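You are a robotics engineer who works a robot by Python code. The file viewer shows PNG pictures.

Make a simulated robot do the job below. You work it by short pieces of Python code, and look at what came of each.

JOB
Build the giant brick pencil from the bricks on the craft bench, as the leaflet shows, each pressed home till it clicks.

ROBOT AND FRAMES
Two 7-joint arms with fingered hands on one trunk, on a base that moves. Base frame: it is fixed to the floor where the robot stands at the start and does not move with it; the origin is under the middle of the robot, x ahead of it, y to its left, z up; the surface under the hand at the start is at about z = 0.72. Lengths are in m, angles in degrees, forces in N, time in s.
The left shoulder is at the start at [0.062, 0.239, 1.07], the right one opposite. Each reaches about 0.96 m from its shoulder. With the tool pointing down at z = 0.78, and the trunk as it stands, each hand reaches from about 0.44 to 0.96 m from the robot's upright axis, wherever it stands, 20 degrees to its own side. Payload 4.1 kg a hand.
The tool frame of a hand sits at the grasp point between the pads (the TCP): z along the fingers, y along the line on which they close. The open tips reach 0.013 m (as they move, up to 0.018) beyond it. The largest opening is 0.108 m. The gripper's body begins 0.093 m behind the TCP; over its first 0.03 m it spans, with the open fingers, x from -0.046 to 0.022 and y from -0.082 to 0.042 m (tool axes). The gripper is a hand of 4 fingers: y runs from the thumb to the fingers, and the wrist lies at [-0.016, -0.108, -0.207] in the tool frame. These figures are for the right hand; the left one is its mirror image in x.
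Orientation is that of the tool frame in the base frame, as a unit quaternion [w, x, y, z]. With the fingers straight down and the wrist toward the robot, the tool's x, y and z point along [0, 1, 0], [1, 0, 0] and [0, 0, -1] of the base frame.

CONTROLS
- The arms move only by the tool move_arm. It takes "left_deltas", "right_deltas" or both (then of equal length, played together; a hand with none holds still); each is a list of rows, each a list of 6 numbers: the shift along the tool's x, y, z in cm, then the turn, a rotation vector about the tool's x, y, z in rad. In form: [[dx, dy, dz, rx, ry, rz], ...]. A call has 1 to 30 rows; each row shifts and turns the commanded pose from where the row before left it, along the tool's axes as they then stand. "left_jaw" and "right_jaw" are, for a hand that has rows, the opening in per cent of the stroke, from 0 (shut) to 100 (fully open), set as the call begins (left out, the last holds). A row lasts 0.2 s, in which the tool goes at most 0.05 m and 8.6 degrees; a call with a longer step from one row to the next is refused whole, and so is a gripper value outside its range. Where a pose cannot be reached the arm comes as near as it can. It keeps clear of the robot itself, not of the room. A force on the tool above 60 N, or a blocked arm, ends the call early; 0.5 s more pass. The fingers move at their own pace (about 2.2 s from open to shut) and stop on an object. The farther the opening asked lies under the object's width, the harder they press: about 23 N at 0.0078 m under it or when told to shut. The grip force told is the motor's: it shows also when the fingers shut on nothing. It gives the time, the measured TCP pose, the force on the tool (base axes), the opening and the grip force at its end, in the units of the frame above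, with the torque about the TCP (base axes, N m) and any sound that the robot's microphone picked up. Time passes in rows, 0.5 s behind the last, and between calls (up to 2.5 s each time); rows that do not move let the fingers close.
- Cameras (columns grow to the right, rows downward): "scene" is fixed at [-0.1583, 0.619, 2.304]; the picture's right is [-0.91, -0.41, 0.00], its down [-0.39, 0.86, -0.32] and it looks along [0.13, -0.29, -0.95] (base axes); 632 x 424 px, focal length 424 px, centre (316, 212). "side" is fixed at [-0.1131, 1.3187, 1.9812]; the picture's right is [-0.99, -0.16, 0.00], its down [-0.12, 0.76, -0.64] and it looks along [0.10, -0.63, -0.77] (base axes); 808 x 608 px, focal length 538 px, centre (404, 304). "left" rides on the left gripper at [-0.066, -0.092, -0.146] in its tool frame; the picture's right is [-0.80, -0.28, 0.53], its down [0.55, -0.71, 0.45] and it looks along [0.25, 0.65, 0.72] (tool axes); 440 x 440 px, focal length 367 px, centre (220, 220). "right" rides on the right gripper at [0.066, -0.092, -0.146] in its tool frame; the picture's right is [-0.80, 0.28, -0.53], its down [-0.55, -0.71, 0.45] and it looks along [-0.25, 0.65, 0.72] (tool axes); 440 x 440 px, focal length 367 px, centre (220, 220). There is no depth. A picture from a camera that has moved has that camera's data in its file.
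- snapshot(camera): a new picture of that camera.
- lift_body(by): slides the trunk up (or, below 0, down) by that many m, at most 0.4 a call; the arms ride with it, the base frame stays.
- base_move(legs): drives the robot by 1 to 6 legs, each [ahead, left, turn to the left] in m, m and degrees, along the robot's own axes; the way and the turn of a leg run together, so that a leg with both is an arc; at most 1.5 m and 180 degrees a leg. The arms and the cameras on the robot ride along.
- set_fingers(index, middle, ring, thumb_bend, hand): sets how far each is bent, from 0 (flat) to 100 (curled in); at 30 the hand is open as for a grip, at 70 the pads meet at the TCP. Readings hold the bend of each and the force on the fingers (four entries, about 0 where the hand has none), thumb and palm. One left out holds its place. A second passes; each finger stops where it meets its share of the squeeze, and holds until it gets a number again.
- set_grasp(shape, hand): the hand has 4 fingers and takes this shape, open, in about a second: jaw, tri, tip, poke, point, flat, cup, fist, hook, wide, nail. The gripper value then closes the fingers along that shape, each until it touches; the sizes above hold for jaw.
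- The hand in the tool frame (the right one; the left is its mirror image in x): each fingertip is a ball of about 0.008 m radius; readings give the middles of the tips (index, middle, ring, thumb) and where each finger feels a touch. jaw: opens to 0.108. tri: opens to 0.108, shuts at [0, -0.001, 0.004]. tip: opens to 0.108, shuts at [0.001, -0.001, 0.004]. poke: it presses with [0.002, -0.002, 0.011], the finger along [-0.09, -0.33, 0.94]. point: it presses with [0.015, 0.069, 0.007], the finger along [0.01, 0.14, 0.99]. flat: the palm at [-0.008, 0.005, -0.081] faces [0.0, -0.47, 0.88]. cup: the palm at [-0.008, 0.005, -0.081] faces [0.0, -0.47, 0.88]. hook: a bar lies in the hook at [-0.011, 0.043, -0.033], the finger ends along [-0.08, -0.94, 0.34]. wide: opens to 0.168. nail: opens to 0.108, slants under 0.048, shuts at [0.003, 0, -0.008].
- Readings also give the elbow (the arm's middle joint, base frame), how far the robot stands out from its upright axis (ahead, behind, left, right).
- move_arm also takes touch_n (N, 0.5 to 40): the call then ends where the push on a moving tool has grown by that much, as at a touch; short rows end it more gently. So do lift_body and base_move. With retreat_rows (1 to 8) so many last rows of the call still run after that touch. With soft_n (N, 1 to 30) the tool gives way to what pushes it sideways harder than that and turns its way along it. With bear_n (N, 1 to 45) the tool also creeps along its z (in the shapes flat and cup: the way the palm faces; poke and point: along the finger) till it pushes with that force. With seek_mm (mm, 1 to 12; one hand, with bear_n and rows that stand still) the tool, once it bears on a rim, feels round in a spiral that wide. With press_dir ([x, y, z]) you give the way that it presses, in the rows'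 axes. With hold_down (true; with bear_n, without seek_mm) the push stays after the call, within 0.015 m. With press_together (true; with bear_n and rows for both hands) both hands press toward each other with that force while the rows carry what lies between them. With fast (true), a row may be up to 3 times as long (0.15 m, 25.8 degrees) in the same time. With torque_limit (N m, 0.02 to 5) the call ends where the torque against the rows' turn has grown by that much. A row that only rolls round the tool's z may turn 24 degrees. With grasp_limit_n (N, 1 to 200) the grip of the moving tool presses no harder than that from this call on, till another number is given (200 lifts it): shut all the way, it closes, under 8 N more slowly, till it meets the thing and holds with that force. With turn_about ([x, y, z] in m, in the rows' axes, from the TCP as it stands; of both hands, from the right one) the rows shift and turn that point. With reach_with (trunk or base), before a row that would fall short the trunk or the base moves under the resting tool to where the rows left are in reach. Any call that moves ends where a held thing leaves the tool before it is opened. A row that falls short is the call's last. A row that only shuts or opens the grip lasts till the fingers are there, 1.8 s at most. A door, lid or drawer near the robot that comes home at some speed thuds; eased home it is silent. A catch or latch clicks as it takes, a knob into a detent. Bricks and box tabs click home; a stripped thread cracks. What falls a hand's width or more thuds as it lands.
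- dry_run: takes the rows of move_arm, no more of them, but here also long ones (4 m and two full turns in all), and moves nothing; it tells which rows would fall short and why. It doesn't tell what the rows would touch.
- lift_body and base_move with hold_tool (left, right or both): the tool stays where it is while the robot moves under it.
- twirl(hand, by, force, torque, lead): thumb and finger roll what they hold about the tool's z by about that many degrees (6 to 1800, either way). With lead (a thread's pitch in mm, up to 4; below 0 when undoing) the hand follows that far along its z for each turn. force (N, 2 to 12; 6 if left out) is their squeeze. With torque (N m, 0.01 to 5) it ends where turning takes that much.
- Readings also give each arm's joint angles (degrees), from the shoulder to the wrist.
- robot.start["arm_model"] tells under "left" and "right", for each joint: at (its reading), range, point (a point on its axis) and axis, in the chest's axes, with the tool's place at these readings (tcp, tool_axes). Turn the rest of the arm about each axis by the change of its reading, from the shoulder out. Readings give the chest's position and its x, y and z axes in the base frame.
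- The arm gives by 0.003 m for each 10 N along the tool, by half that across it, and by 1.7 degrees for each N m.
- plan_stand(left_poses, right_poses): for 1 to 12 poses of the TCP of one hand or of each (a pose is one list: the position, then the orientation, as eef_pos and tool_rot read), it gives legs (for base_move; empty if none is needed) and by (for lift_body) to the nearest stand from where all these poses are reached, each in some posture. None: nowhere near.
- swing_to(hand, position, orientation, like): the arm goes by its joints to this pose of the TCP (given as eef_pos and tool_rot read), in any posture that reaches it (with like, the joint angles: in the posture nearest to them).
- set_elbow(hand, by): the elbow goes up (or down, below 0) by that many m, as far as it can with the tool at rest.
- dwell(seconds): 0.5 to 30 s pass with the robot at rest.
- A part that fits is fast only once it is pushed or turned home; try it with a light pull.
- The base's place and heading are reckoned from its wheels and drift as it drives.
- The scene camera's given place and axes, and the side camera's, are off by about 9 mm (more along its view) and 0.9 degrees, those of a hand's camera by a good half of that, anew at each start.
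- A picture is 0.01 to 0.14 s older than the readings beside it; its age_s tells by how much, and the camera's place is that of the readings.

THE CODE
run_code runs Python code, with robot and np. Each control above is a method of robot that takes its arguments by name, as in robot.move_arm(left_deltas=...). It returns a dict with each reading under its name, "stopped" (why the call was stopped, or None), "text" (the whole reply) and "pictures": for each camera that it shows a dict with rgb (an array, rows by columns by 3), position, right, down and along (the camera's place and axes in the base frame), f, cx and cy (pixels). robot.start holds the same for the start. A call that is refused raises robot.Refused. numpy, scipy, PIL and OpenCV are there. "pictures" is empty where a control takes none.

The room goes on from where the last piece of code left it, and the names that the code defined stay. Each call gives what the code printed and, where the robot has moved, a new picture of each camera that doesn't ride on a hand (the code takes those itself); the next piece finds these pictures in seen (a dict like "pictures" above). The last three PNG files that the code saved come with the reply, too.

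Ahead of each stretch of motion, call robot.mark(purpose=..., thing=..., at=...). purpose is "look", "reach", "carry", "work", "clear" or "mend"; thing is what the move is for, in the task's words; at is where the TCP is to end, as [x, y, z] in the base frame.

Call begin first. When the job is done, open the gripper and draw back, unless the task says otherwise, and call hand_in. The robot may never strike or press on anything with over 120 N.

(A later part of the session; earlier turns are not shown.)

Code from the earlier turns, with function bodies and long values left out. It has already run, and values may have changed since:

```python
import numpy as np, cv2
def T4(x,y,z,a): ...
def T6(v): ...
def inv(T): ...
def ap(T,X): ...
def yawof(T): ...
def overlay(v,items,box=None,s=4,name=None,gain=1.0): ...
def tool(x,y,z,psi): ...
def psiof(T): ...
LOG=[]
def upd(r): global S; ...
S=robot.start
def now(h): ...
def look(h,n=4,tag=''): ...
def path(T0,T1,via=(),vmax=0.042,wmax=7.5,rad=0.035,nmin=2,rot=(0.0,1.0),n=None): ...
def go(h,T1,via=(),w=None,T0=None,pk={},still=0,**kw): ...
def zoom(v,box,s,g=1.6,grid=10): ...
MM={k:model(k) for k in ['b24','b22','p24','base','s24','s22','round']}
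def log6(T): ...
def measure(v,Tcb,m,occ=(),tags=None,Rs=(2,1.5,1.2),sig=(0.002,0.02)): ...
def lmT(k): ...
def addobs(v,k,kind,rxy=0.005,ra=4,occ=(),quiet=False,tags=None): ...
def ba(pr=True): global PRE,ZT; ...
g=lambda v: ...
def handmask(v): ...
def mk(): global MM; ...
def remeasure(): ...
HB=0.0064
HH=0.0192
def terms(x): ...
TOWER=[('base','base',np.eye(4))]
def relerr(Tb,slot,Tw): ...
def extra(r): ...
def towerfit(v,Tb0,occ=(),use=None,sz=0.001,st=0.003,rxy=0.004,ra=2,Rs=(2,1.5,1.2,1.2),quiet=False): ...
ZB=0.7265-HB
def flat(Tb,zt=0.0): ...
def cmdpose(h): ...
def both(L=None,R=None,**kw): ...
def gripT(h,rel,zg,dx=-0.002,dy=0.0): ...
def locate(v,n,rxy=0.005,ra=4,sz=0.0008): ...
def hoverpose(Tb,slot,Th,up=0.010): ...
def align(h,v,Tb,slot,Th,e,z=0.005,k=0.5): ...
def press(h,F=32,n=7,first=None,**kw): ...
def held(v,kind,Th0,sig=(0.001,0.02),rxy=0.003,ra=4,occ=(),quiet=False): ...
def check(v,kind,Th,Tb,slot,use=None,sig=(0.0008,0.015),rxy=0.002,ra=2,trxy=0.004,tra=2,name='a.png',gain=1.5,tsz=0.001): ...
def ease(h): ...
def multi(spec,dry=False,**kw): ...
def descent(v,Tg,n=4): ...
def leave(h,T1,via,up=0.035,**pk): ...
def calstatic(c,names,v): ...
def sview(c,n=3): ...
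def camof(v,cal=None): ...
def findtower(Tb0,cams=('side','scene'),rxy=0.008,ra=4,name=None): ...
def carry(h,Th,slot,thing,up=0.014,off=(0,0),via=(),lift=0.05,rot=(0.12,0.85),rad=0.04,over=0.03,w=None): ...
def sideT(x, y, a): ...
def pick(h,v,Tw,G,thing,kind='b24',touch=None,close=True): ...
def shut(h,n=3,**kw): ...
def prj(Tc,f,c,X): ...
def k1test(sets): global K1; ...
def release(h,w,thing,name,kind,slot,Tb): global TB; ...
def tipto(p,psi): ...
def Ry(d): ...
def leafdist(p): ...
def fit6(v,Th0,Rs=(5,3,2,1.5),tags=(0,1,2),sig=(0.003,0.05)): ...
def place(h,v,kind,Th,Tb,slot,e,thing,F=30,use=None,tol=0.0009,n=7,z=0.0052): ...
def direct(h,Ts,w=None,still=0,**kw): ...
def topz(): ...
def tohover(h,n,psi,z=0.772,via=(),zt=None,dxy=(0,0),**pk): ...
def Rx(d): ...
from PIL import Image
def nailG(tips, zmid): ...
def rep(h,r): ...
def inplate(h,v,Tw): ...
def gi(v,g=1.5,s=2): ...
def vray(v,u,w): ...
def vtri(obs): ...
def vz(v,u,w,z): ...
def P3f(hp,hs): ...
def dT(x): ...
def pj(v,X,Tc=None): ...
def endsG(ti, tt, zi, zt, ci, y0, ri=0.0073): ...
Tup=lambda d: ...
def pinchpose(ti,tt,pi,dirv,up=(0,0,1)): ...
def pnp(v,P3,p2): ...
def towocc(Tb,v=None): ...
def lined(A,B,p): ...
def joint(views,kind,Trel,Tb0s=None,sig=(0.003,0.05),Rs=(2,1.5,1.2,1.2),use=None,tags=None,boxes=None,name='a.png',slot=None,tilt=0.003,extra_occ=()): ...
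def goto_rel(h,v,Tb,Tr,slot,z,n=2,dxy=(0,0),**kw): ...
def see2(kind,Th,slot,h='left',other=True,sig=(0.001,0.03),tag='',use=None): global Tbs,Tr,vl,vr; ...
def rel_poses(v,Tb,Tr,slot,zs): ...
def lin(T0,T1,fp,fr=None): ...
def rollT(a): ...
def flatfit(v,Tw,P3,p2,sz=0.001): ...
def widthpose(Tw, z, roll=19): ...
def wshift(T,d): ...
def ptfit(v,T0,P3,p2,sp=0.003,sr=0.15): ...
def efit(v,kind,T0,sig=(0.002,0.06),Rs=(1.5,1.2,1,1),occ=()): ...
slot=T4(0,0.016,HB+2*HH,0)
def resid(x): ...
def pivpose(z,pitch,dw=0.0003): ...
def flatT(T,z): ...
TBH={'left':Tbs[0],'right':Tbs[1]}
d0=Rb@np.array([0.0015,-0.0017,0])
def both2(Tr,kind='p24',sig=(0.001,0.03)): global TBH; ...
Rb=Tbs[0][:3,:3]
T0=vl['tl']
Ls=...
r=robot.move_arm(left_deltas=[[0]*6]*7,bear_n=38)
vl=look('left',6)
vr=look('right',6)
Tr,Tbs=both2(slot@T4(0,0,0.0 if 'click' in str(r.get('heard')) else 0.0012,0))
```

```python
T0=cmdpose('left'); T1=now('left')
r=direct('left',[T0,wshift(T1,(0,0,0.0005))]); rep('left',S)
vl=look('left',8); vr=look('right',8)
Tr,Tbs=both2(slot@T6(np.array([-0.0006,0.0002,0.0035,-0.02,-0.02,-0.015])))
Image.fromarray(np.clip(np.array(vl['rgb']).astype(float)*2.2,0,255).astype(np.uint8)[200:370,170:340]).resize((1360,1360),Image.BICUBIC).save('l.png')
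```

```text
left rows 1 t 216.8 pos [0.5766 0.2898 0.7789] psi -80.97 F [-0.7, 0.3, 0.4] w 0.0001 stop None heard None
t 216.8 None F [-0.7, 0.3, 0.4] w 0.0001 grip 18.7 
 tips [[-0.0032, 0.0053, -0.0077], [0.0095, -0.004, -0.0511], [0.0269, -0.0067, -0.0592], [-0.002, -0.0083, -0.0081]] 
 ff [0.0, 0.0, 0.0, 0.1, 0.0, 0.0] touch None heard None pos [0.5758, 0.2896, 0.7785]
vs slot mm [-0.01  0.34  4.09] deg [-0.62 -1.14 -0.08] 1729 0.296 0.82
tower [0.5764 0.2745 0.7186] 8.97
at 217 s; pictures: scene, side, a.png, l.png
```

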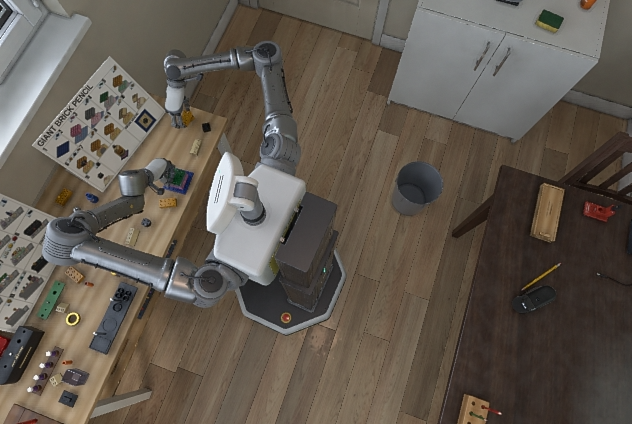

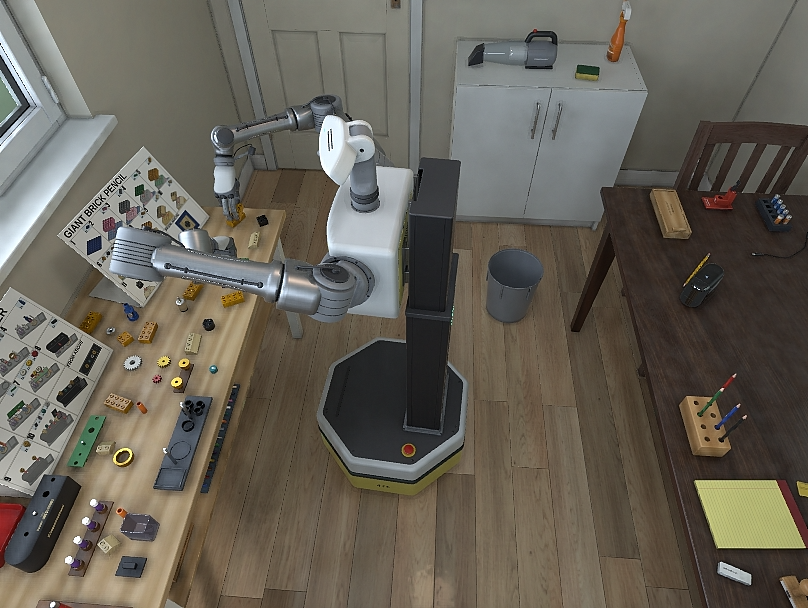

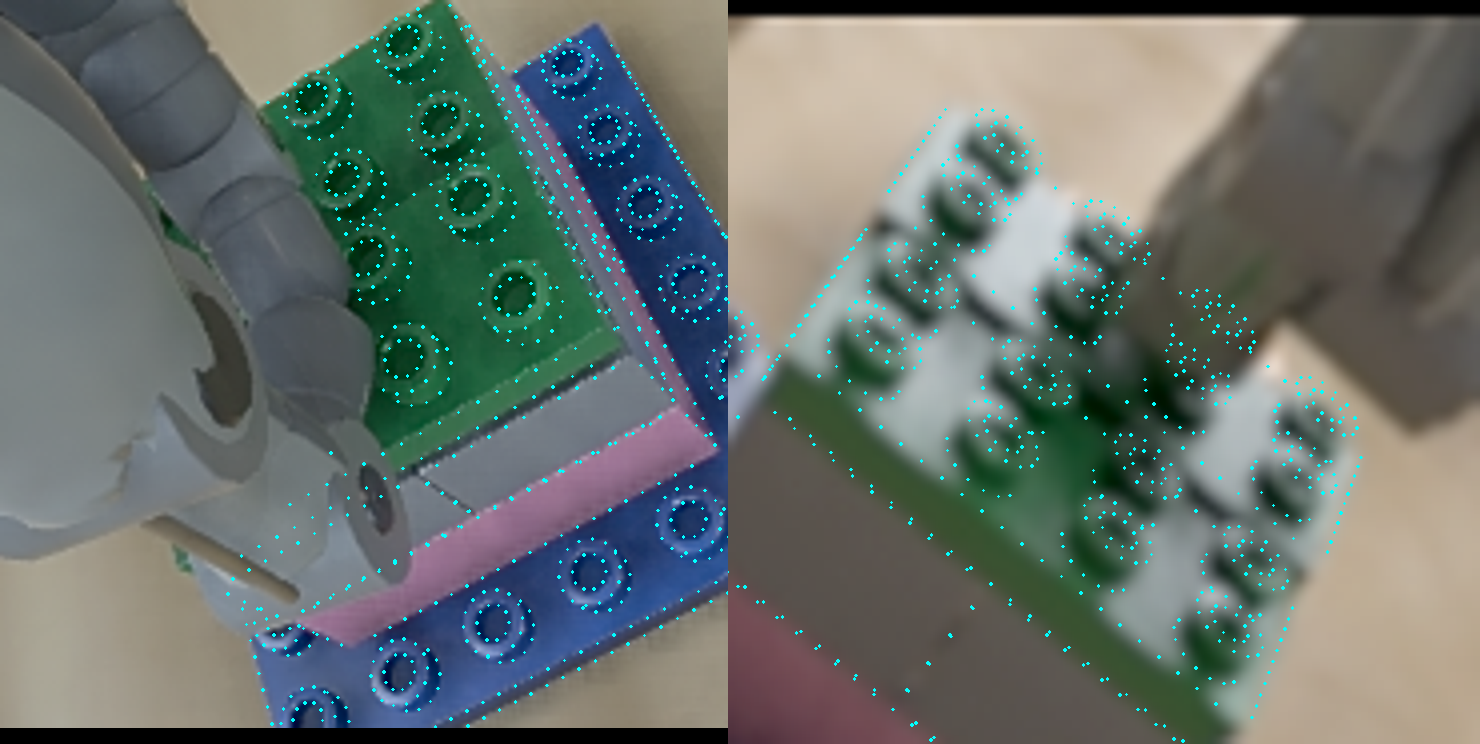

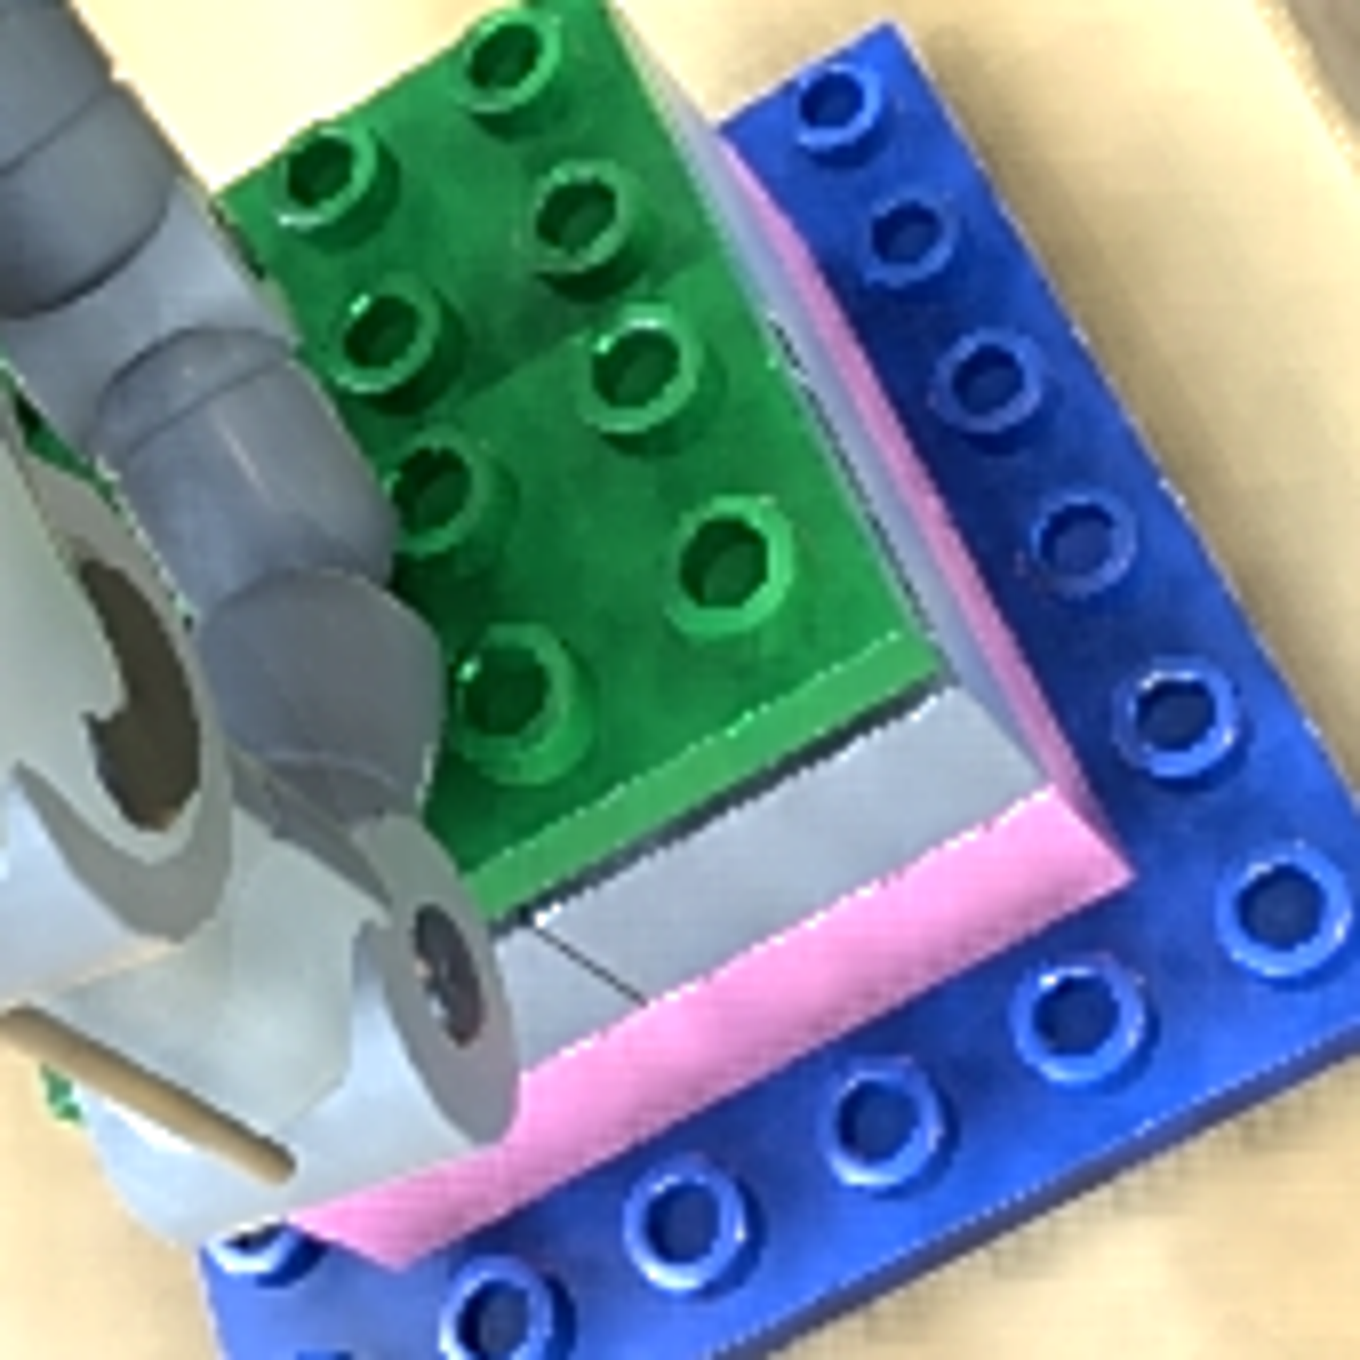

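```python
r=robot.move_arm(left_deltas=[[0,0,0.15,0,0,0]]+[[0]*6]*6,bear_n=38); upd(r); rep('left',r)
vl=look('left',6); vr=look('right',6)
Tr,Tbs=both2(slot@T4(0,0,0.0 if 'click' in str(r.get('heard')) else 0.002,0))
```

```text
t 218.7 None F [2.8, 3.6, 36.2] w 0.001 grip 22.7 
 tips [[-0.0034, 0.002, -0.0101], [0.0089, -0.0017, -0.0633], [0.0277, -0.0042, -0.0706], [-0.0019, -0.0079, -0.0105]] 
 ff [0.1, 0.0, 0.0, 0.0, 0.0, 0.0] touch None heard click pos [0.5755, 0.2881, 0.7714]
vs slot mm [-0.01 -0.26 -0.12] deg [-0.16 -0.67 -0.63] 1679 0.3 0.81
tower [0.5761 0.2736 0.719 ] 8.9
at 219 s; pictures: scene, side, a.png
```

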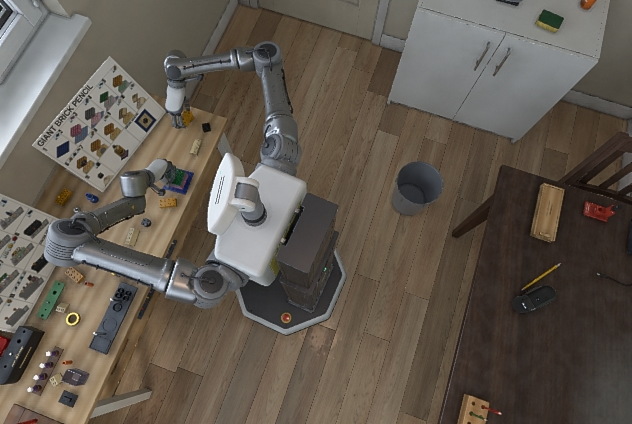

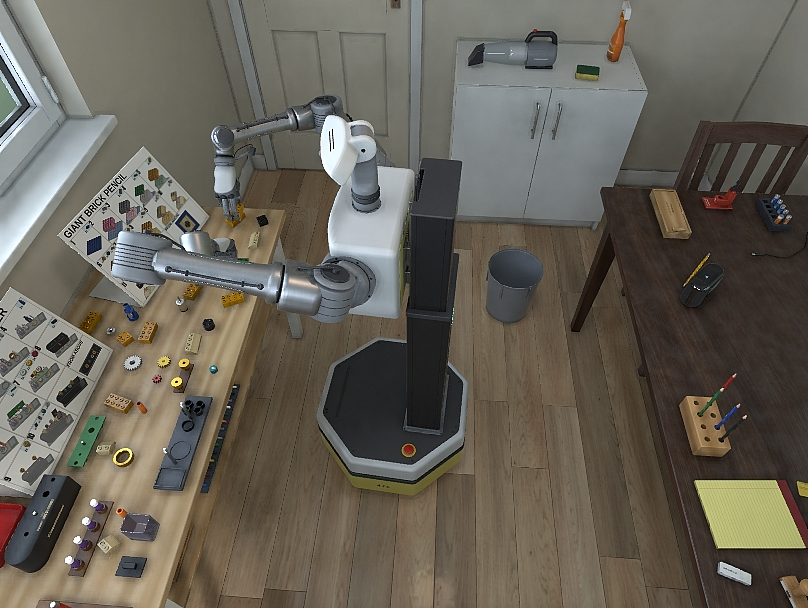

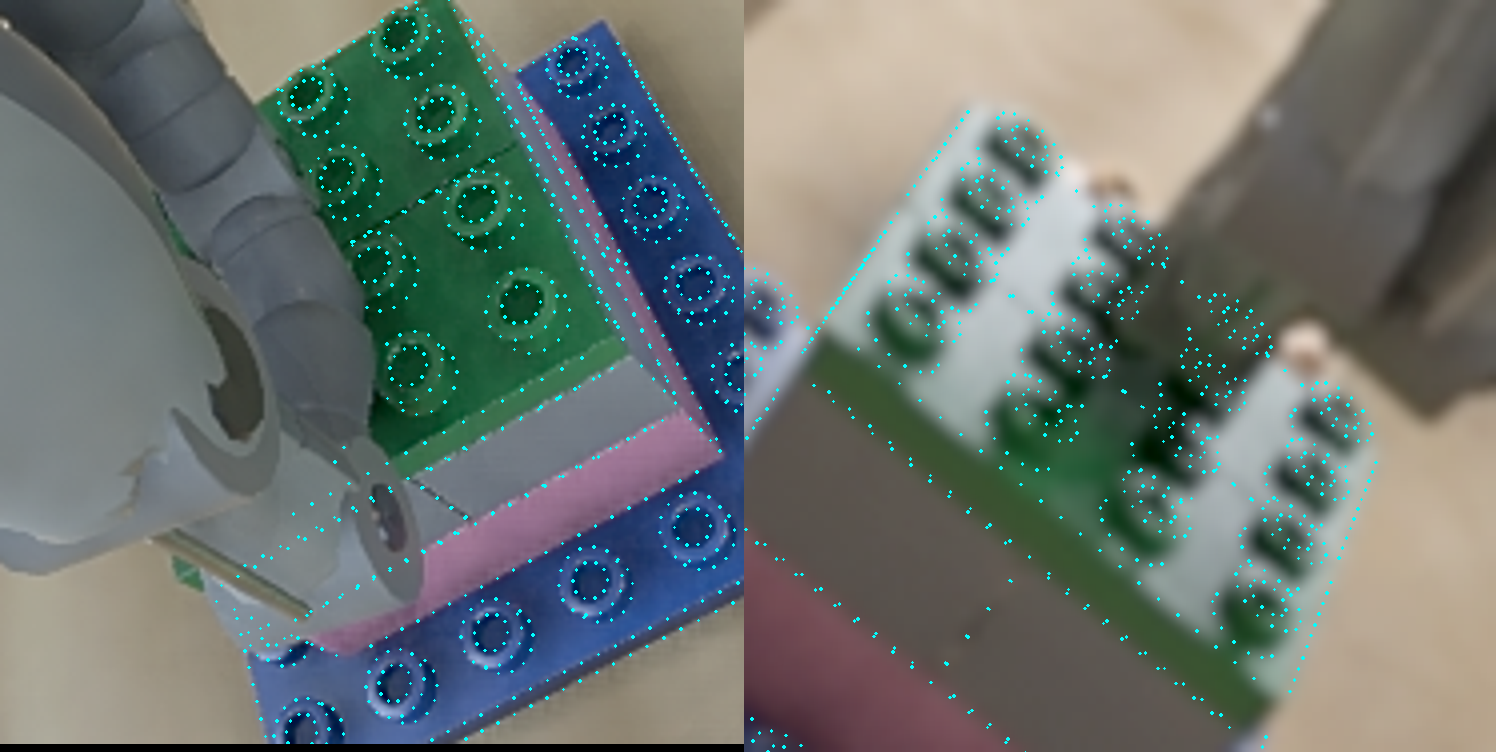

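```python
TOWER.append(('greenA','p24',slot.copy()))
robot.mark(purpose='clear',thing='green 2x4 plate',at=[0.576,0.288,0.80])
T0=cmdpose('left'); T1=now('left')
r=direct('left',[T0,T1,wshift(T1,(0,0,0.018)),wshift(T1,(0,0,0.034))])
r=robot.set_grasp(shape='tri',hand='left'); upd(r); rep('left',r)
vl=look('left',4,'after green'); Tbl=towerfit(vl,TBH['left'],rxy=0.004)[0]
TB=flatT(Tbl,ZB); print(np.round(TB[:3,3],4),yawof(TB))
ss=sview('side'); sc=sview('scene')
im=Image.new('RGB',(1800,1000))
im.paste(Image.fromarray(np.clip(np.array(ss['rgb']).astype(float)*1.2,0,255).astype(np.uint8)[240:440,0:180]).resize((900,1000),Image.BICUBIC),(0,0))
im.paste(Image.fromarray(np.clip(np.array(sc['rgb']).astype(float)*1.2,0,255).astype(np.uint8)[140:273,0:120]).resize((900,1000),Image.BICUBIC),(900,0)); im.save('l.png')
```

```text
left rows 3 t 219.8 pos [0.5773 0.2892 0.807 ] psi -81.07 F [0.9, -0.2, 1.1] w 0.0003 stop None heard None
t 220.7 None F [0.1, 0.4, -0.1] w 0.0996 grip 0.1 
 tips [[-0.0078, 0.0553, 0.005], [0.0091, 0.0523, 0.0034], [0.0266, -0.0069, -0.0622], [0.0066, -0.0559, 0.0035]] 
 ff [0.0, 0.1, 0.0, 0.1, 0.1, 0.0] touch None heard None pos [0.5764, 0.2899, 0.8066]
tower top [0.5776 0.2737 0.7698] dz mm -0.44 yaw 8.77 tilt [ 0.02 -0.11] 1059 0.313 0.79
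[0.5776 0.2738 0.7201] 8.765045263111986
at 221 s; pictures: scene, side, l.png
```

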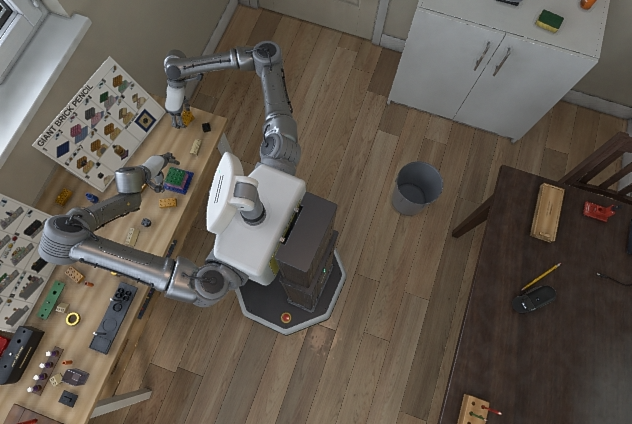

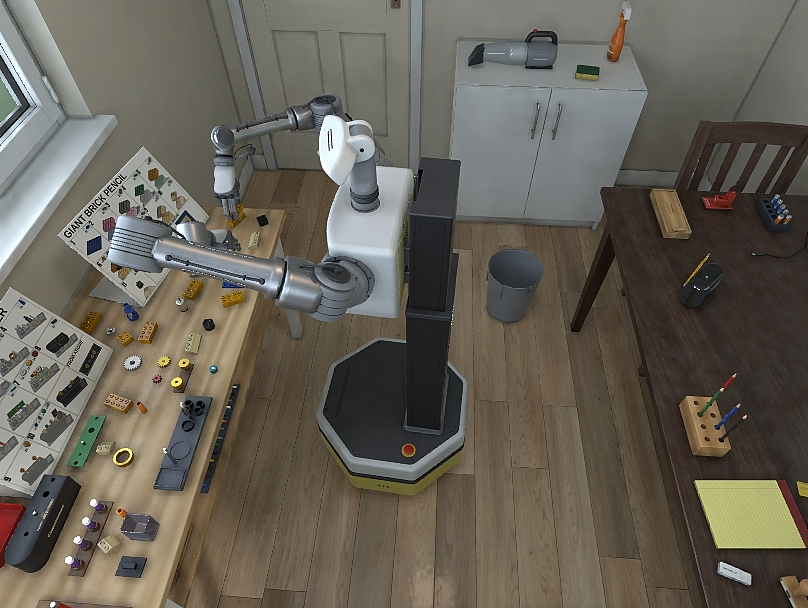

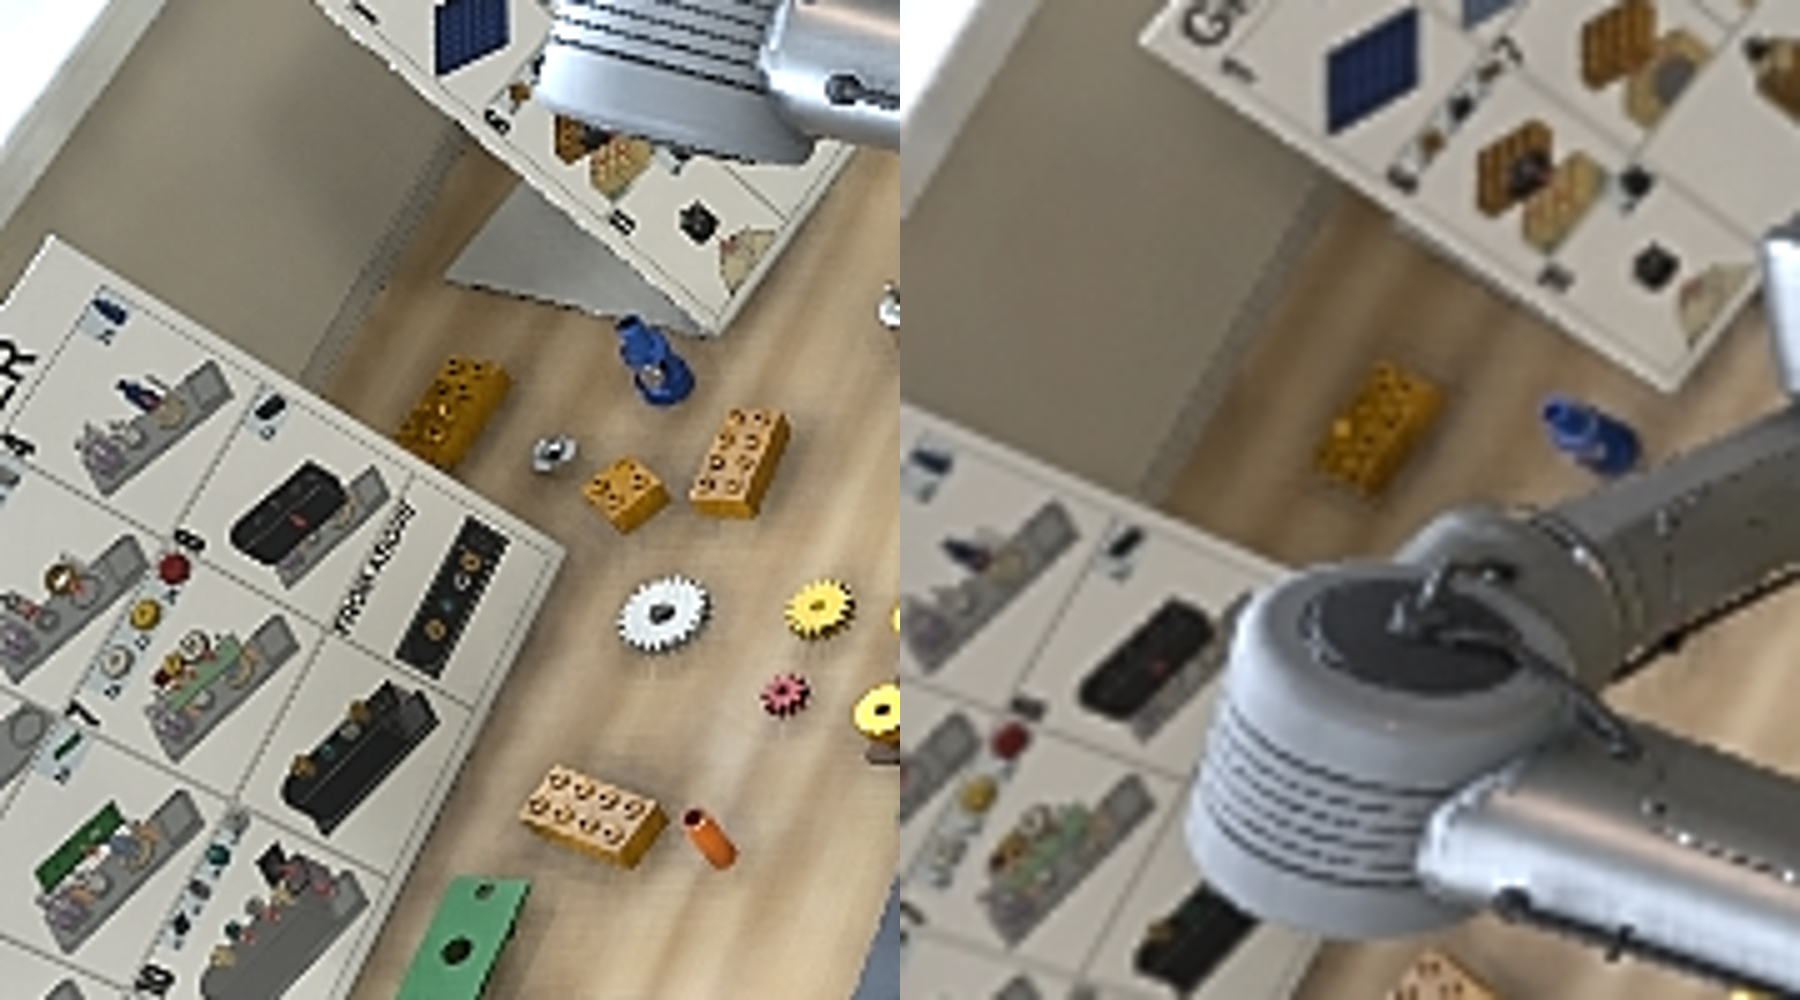

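```python
print('sharp bottom',vz(ss,113.2,350,0.727),'top',vz(ss,10.4,287.2,1.0),vz(ss,10.4,287.2,0.98))
print('pencil bottom',vz(ss,718/5,240+335/5,0.727),vz(sc,(1672-900)/7.5,140+392/7.5,0.727),'top',vz(sc,(1140-900)/7.5,140+40/7.5,1.0))
print('stand foot',vz(ss,445/5,240+278/5,0.72))
for px in [(10,408),(180,490),(340,570)]:
    o,d=vray(sc,px[0]/7.5,140+px[1]/7.5)
    # plane of the sharpener leaflet's right edge: intersect with the side camera's plane through that edge
    o2,d1=vray(ss,113.2,350); _,d2=vray(ss,10.4,287.2); n=np.cross(d1,d2); print('edge pt',np.round(o+d*((o2-o)@n)/(d@n),3))
print('Y6',vz(ss,452/5,240+405/5,0.74),vz(sc,(1372-900)/7.5,140+425/7.5,0.74),'nut',vz(ss,553/5,240+452/5,0.727),'blue',vz(ss,668/5,240+380/5,0.727),vz(ss,628/5,240+325/5,0.784))
print('Y22',vz(ss,620/5,240+487/5,0.741),'Y5',vz(ss,733/5,240+457/5,0.741),'Y7',vz(ss,586/5,240+805/5,0.741),'tube',vz(ss,720/5,240+855/5,0.721),'board',vz(ss,530/5,240+878/5,0.74),vz(ss,455/5,240+876/5,0.74))
Tg=tool(0.9446,0.5228,0.772,0.0)
Ls=path(now('left'),Tg,via=[(0.68,0.48,0.825),(0.80,0.523,0.82),(0.92,0.523,0.805)],rad=0.05,rot=(0.0,0.62))
print([np.round(T[:3,3],3).tolist()+[round(psiof(T))] for T in Ls])
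multi({'left':(Ls+[tool(0.9446,0.5228,0.74,0.0)],None)},dry=True)
```

```text
sharp bottom [0.84326666 0.60320128 0.727     ] top [0.98847509 0.61467461 1.        ] [1.00989958 0.60124378 0.98      ]
pencil bottom [0.82641457 0.44139393 0.727     ] [0.82470359 0.44047082 0.727     ] top [0.96597342 0.42076715 1.        ]
stand foot [1.02222614 0.42036401 0.72      ]
edge pt [0.982 0.61  0.969]
edge pt [0.938 0.611 0.908]
edge pt [0.892 0.614 0.847]
Y6 [0.9509884  0.52413187 0.74      ] [0.94971013 0.52180422 0.74      ] nut [0.88444966 0.5393508  0.727     ] blue [0.84107357 0.47858071 0.727     ] [0.841128   0.48034523 0.784     ]
Y22 [0.82277219 0.56497416 0.741     ] Y5 [0.76687466 0.53473268 0.741     ] Y7 [0.74375347 0.76158142 0.741     ] tube [0.6713589  0.77004793 0.721     ] board [0.75323494 0.80584757 0.74      ] [0.79304398 0.81086139 0.74      ]
[[0.577, 0.289, 0.806, -81], [0.582, 0.298, 0.807, -78], [0.593, 0.319, 0.809, -72], [0.607, 0.344, 0.812, -65], [0.62, 0.369, 0.814, -57], [0.634, 0.394, 0.817, -50], [0.647, 0.419, 0.819, -42], [0.66, 0.443, 0.821, -35], [0.678, 0.466, 0.823, -27], [0.7, 0.483, 0.824, -20], [0.725, 0.496, 0.823, -13], [0.752, 0.506, 0.822, -5], [0.783, 0.515, 0.82, 0], [0.824, 0.522, 0.817, 0], [0.865, 0.523, 0.812, 0], [0.906, 0.523, 0.803, 0], [0.936, 0.523, 0.783, 0], [0.945, 0.523, 0.772, 0]]
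every row is in reach
left fingertips at the last pose, as now bent (base frame): [[1.002, 0.514, 0.737], [1.003, 0.533, 0.737], [0.934, 0.55, 0.801], [0.882, 0.53, 0.739]]
at 221 s; pictures: scene, side
```

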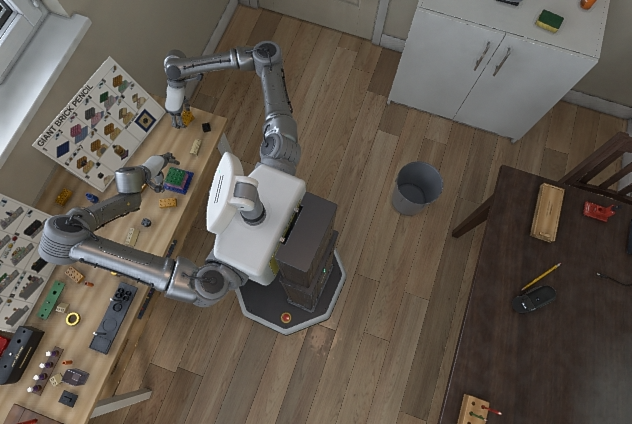

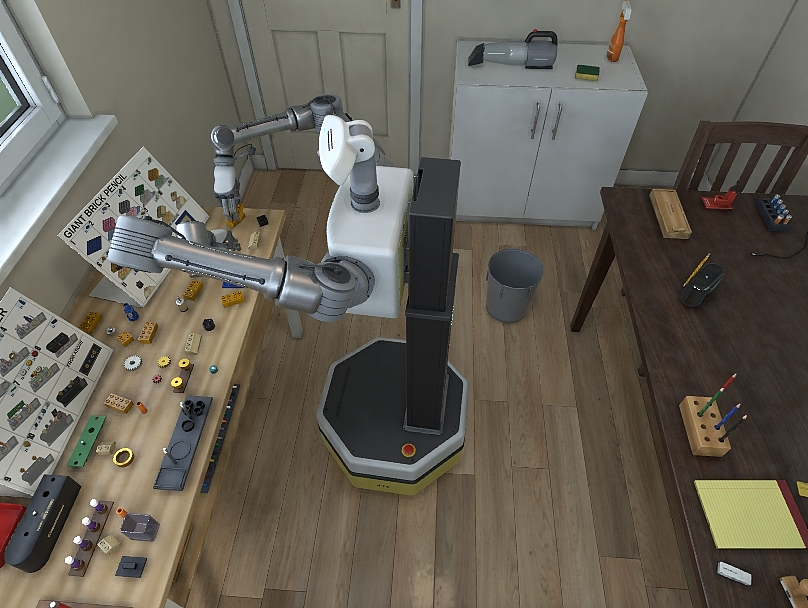

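```python
robot.mark(purpose='reach',thing='yellow 2x4 brick',at=[0.9446,0.5228,0.74])
r=multi({'left':(Ls,0.045)}); rep('left',S)
vl=look('left',5,'hover Y6')
Tw=locate(vl,'Y6',rxy=0.008,ra=6); inplate('left',vl,Tw)
overlay(vl,[(camof(vl),Tw,MM['b24'])],box=(0,0,440,440),s=2,name='a.png',gain=1.7)
```

```text
left rows 17 t 224.9 pos [0.9436 0.5243 0.7758] err mm [-1.   1.5  3.8] psi 0.12 tilt [-0.06  0.14] F [0.8, -0.2, 0.1] w 0.0442 q [  95.   31. -122.   63.   81.  -31.   70.]
stop None heard None
t 224.9 None F [0.8, -0.2, 0.1] w 0.0442 grip 0.1 
 tips [[-0.0085, 0.0297, 0.0046], [0.0084, 0.0307, 0.0033], [0.0272, -0.0081, -0.0598], [0.004, -0.0315, 0.0029]] 
 ff [0.1, 0.1, 0.0, 0.1, 0.0, 0.1] touch None heard None pos [0.9433, 0.5236, 0.7746]
held: in tool mm [-1.96  0.99 56.24] | world [0.9445 0.5225 0.7195] yaw 88.12 tilt [-0.01 -0.02] 261 0.298 0.79
tips in plate [[-5.6, -29.0, 51.6], [11.3, -29.4, 52.9], [4.7, 32.6, 53.4]]
at 225 s; pictures: scene, side, a.png
```

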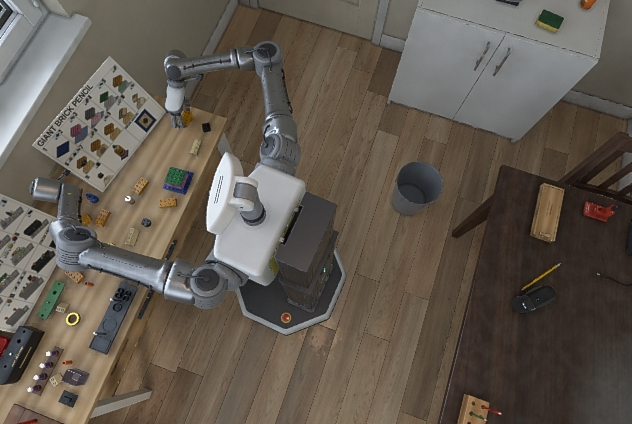

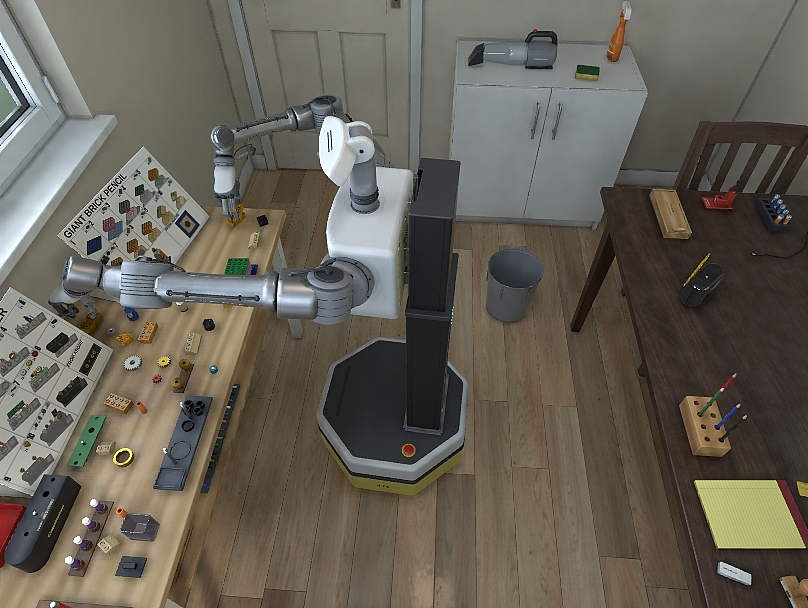

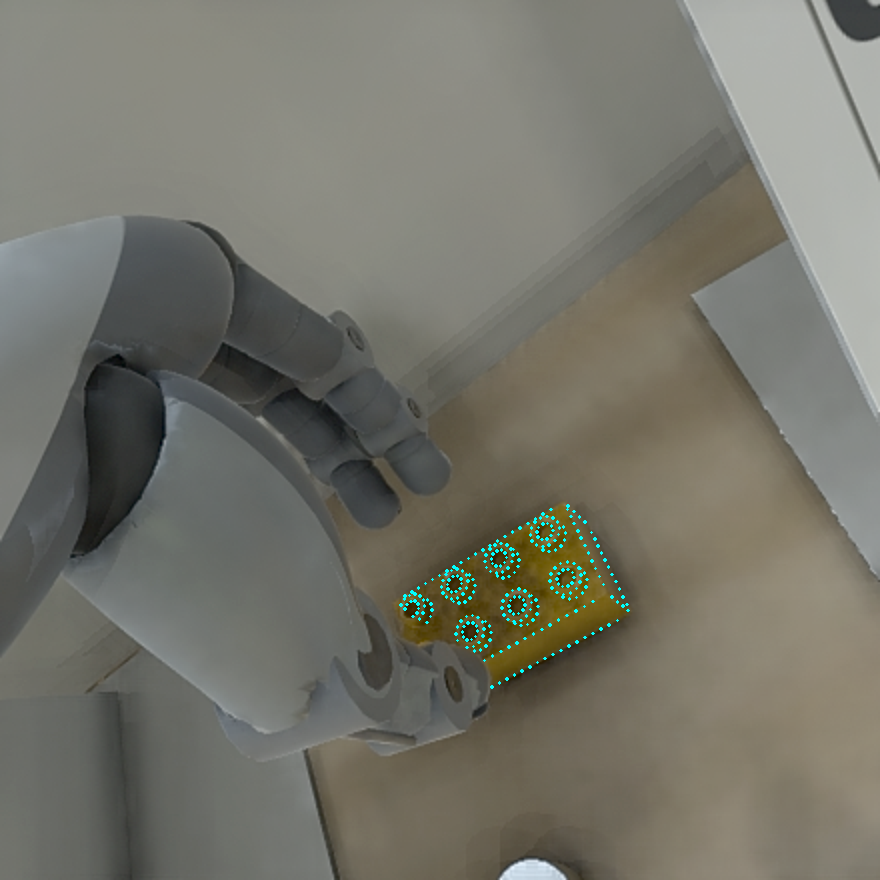

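```python
G=gripT('left',90,0.020,dx=-0.0018); print(np.round(G,4))
vl,ThL=pick('left',vl,Tw,G,'yellow 2x4 brick')
inplate('left',vl,vl['tl']@ThL)
overlay(vl,[(camof(vl),vl['tl']@ThL,MM['b24'])],box=(130,190,350,410),s=4,name='a.png',gain=1.7)
```

```text
[[ 1.      0.      0.      0.0018]
 [ 0.     -1.      0.      0.    ]
 [ 0.      0.     -1.      0.02  ]
 [ 0.      0.      0.      1.    ]]
left rows 4 t 226.9 pos [0.9435 0.5188 0.7377] psi -1.73 F [-0.9, -0.1, -0.8] w 0.0442 stop None heard None
shut: t 228.8 w 0.0243 forces [11.4, 11.1, 0.1, 0.1, 22.7, 0.1] F [-0.1, 0.5, -0.2] touch [[-0.0101, 0.0147, 0.0041], [0.0091, 0.0143, 0.0048], None, [0.0009, -0.0167, 0.0032]] None
[[-0.0099, 0.0188, 0.0037], [0.0086, 0.0198, 0.0039], [0.0266, -0.0067, -0.0676], [0.0005, -0.0222, 0.0034]]
held: in tool mm [ 2.85 -0.47 18.96] | world [0.9426 0.5217 0.7184] yaw 85.29 tilt [0.1  0.36] 176 0.337 0.78
tips in plate [[-11.8, -19.9, 15.2], [6.7, -19.9, 15.1], [-3.5, 21.6, 15.5]]
touch in plate [[-12.2, -15.8, 14.8], [7.0, -14.4, 14.2], [-2.8, 16.1, 15.7]]
at 229 s; pictures: scene, side, a.png
```

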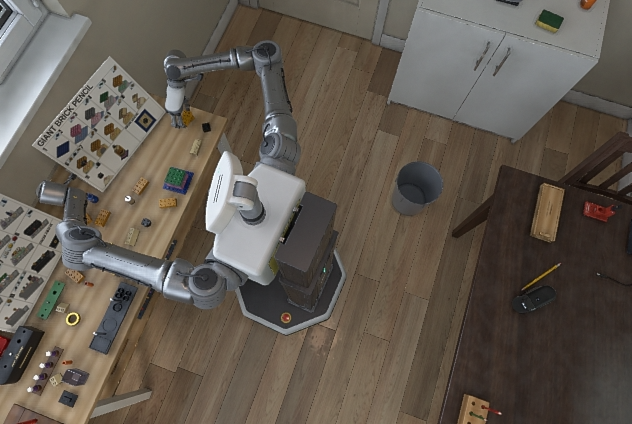

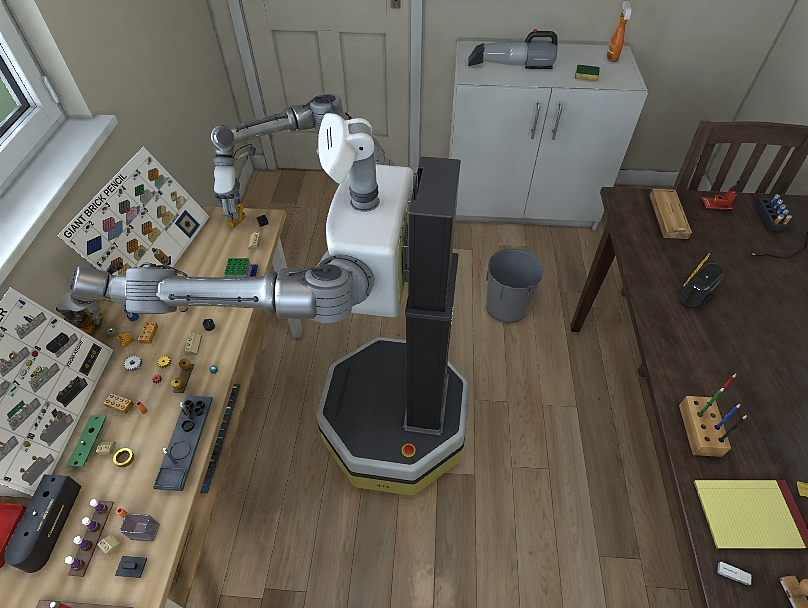

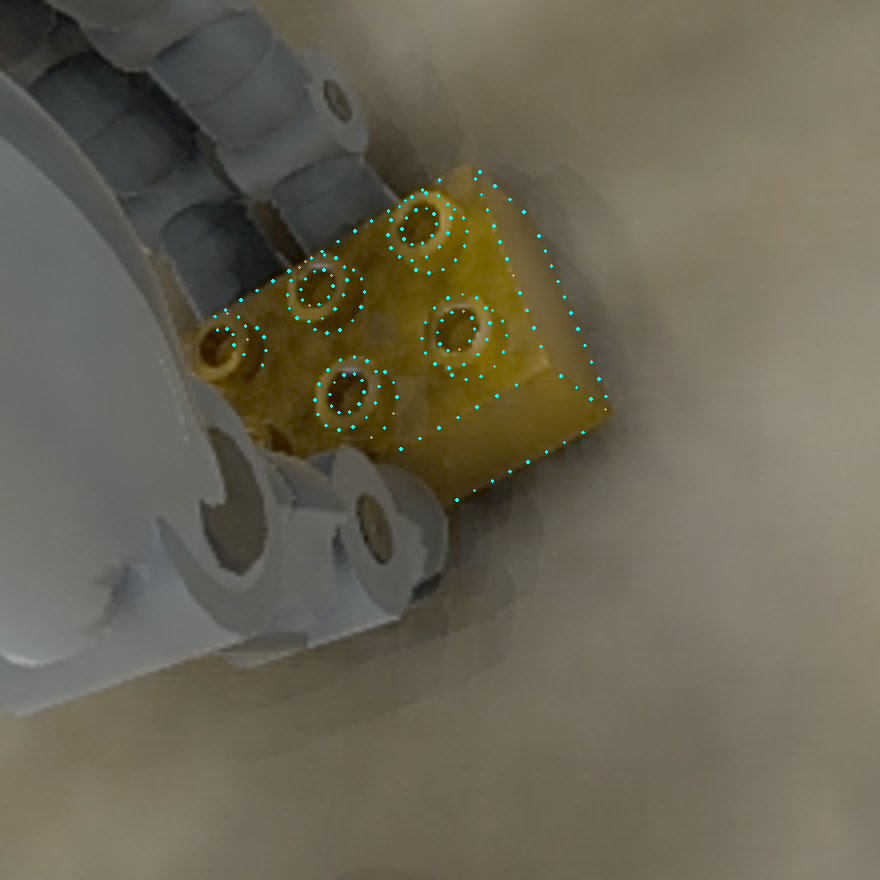

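```python
Z5=HB+2*HH+0.0064
slot=T4(0.016,0,Z5,90)
def carry2(h,Th,slot,thing,via,up=0.010,off=(0,0),rot=(0.12,0.85),other=None,level=True,rad=0.04,dry=False,**pk):
    Tg=TB@T4(off[0],off[1],up,0)@slot@inv(Th)
    Ts=path(now(h),Tg,via=list(via)+[(Tg[0,3],Tg[1,3],Tg[2,3]+0.016)] if level else list(via),rad=rad,rot=rot,**pk)
    print([np.round(T[:3,3],3).tolist()+[round(psiof(T))] for T in Ts])
    spec={h:(Ts,None)}
    if other: spec.update(other)
    if dry: return multi(spec,dry=True)
    robot.mark(purpose='carry',thing=thing,at=[float(x) for x in (TB@slot@inv(Th))[:3,3]])
    r=multi(spec); print('ff',S[h+'_finger forces'])
    return look(h,6,'hover place '+thing)
T0=now('left')
vl=carry2('left',ThL,slot,'yellow 2x4 brick',via=[(0.94,0.522,0.815),(0.80,0.523,0.825),(0.68,0.45,0.825)],rot=(0.35,0.85))
ThL,Tb,e=check(vl,'b24',ThL,TB,slot)
```

```text
[[0.943, 0.519, 0.737, -2], [0.942, 0.519, 0.752, -2], [0.94, 0.521, 0.786, -2], [0.915, 0.522, 0.815, -2], [0.874, 0.522, 0.82, -2], [0.834, 0.523, 0.823, -2], [0.794, 0.515, 0.825, -1], [0.757, 0.497, 0.825, 1], [0.723, 0.476, 0.825, 3], [0.69, 0.452, 0.825, 5], [0.665, 0.419, 0.823, 7], [0.647, 0.383, 0.822, 9], [0.63, 0.346, 0.82, 11], [0.612, 0.31, 0.818, 12], [0.597, 0.279, 0.812, 12], [0.594, 0.273, 0.8, 12]]
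left rows 15 t 230.6 pos [0.824  0.5213 0.8233] err mm [229.6 247.9  23.1] psi -1.89 tilt [0.79 0.18] F [-0.5, -0.1, 0.5] w 0.0043 q [ 102.   48. -121.  100.   52.  -40.   97.]
stop stopped in row 7 (left hand): the held thing left the tool; the commanded pose is now the measured one heard None
ff [0.1, 0.1, 0.1, 0.1, 0.1, 0.0]
code33:17: RuntimeWarning: Mean of empty slice.
  sc=np.sqrt(np.minimum(gsample(G,uv,np.broadcast_to(n,uv.shape)),25)).mean(1);k=sc.argmax()
numpy/_core/_methods.py:136: RuntimeWarning: invalid value encountered in divide
  ret = um.true_divide(
Traceback (most recent call last):
  File "code157", line 15, in <module>
    ThL,Tb,e=check(vl,'b24',ThL,TB,slot)
             ~~~~~^^^^^^^^^^^^^^^^^^^^^^
  File "code42", line 14, in check
    Tb1,its=towerfit(v,Tb,[(MM[kind],v['tl']@Th)],use=use,rxy=trxy,ra=tra,Rs=(2,1.5),quiet=True,sz=tsz)
            ~~~~~~~~^^^^^^^^^^^^^^^^^^^^^^^^^^^^^^^^^^^^^^^^^^^^^^^^^^^^^^^^^^^^^^^^^^^^^^^^^^^^^^^^^^^
  File "code33", line 19, in towerfit
    Tb0=best[1]@Tb0
        ~~~~^^^
IndexError: tuple index out of range
at 231 s; pictures: scene, side
```

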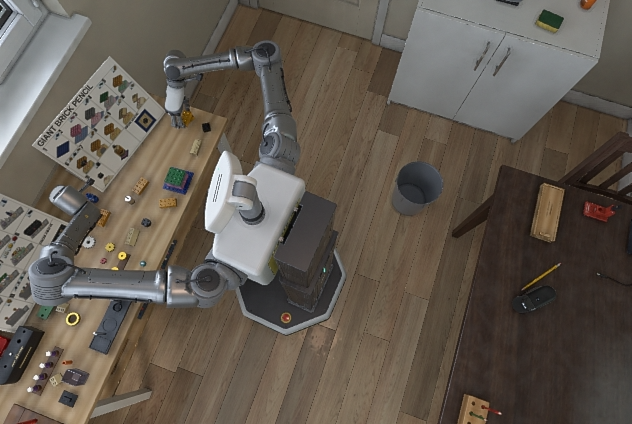

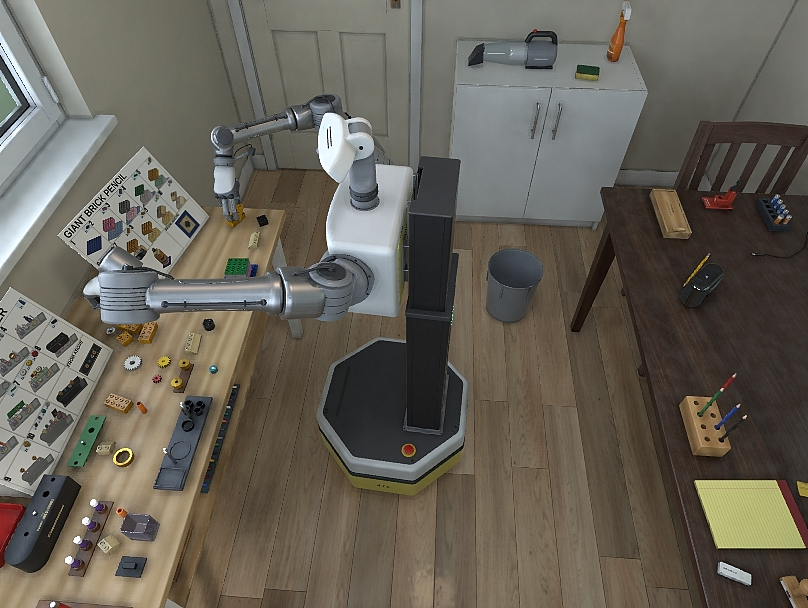

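```python
print([l for l in LOG[-1]['text'].split('\n') if not l.startswith('chest')])
r=robot.dwell(seconds=0.5); upd(r); rep('left',r); rep('right',r)
vl=look('left',5,'after Y6 drop'); ss2=sview('side'); sc2=sview('scene')
im=Image.new('RGB',(1800,900))
im.paste(gi(vl,1.6).resize((900,900)),(0,0))
im.paste(Image.fromarray(np.clip(np.array(ss2['rgb']).astype(float)*1.2,0,255).astype(np.uint8)[290:390,80:180]).resize((900,900),Image.BICUBIC),(900,0)); im.save('l.png')
Image.fromarray(np.clip(np.array(sc2['rgb']).astype(float)*1.2,0,255).astype(np.uint8)[160:260,40:160]).resize((1080,900),Image.BICUBIC).save('b.png')
```

```text
['time_s: 230.6', 'left_eef_pos: [0.8227, 0.5208, 0.8217]', 'left_tool_rot: [0.003, 0.719, 0.695, 0.005]', 'left_ft_force: [-0.5, -0.1, 0.5]', 'left_moment: [0.01, 0.02, 0.02]', 'left_gripper_width: 0.0043', 'left_grip_force: 0.0', 'left_shape: tri', 'left_bend: [67.0, 69.0, 95.0, 69.0]', 'left_finger forces: [0.1, 0.1, 0.1, 0.1, 0.1, 0.0]', 'left_fingertips: [[-0.0094, 0.0121, 0.0046], [0.0093, 0.0094, 0.0043], [0.0271, -0.0077, -0.061], [-0.0013, -0.0113, 0.0036]]', 'left_joint angles: [101.8, 48.3, -120.9, 100.1, 51.8, -39.9, 97.4]', 'left_elbow: [0.4988, 0.7527, 1.2019]', 'right_eef_pos: [0.6595, 0.0386, 0.7806]', 'right_tool_rot: [-0.002, -0.064, 0.998, -0.002]', 'right_ft_force: [0.5, 0.1, -0.5]', 'right_moment: [0.0, 0.02, -0.01]', 'right_gripper_width: 0.0528', 'right_grip_force: 23.2', 'right_shape: tri', 'right_bend: [50.0, 49.0, 100.0, 54.0]', 'right_finger forces: [10.8, 11.8, 0.0, 0.0, 22.4, 0.0]', 'right_fingertips: [[0.0102, 0.0348, 0.0036], [-0.0096, 0.0354, 0.0035], [-0.0266, -0.004, -0.071], [-0.0034, -0.038, 0.003]]', 'right_touch: [[0.0098, 0.03, 0.0036], [-0.0094, 0.0313, 0.0041], -, [-0.0041, -0.0332, 0.0032]]', 'right_joint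 angles: [50.7, 70.6, -49.3, 97.4, 116.1, -73.3, -66.9]', 'right_elbow: [0.3666, -0.1891, 1.0339]', "left joints allow a turn about the tool's z of: [40.0, -120.0]", 'trunk travel left (down, up): [-0.577, 0.363]', 'robot x, y, heading: [0.0688, 0.3696, 0.2]', 'stands out: [0.806, 0.289, 0.463, 0.634]', 'stopped in row 7 (left hand): the held thing left the tool; the commanded pose is now the measured one']
t 231.2 None F [0.4, 0.7, 0.5] w 0.0 grip 22.5 
 tips [[-0.0095, 0.0062, 0.0035], [0.0109, 0.0039, 0.0031], [0.0271, -0.0084, -0.0606], [-0.0015, -0.0039, 0.0027]] 
 ff [0.0, 0.1, 0.1, 0.0, 0.0, 0.0] touch None heard None pos [0.8214, 0.5204, 0.8229]
t 231.2 None F [0.8, -0.5, -0.3] w 0.0529 grip 22.7 
 tips [[0.0102, 0.0348, 0.0036], [-0.0096, 0.0354, 0.0035], [-0.0266, -0.004, -0.071], [-0.0034, -0.038, 0.003]] 
 ff [10.7, 11.4, 0.0, 0.0, 22.3, 0.1] touch [[0.0103, 0.0297, 0.0042], [-0.0101, 0.0306, 0.0036], None, [-0.0047, -0.0332, 0.0032]] heard None pos [0.6594, 0.0378, 0.7823]
at 231 s; pictures: scene, side, l.png, b.png
```

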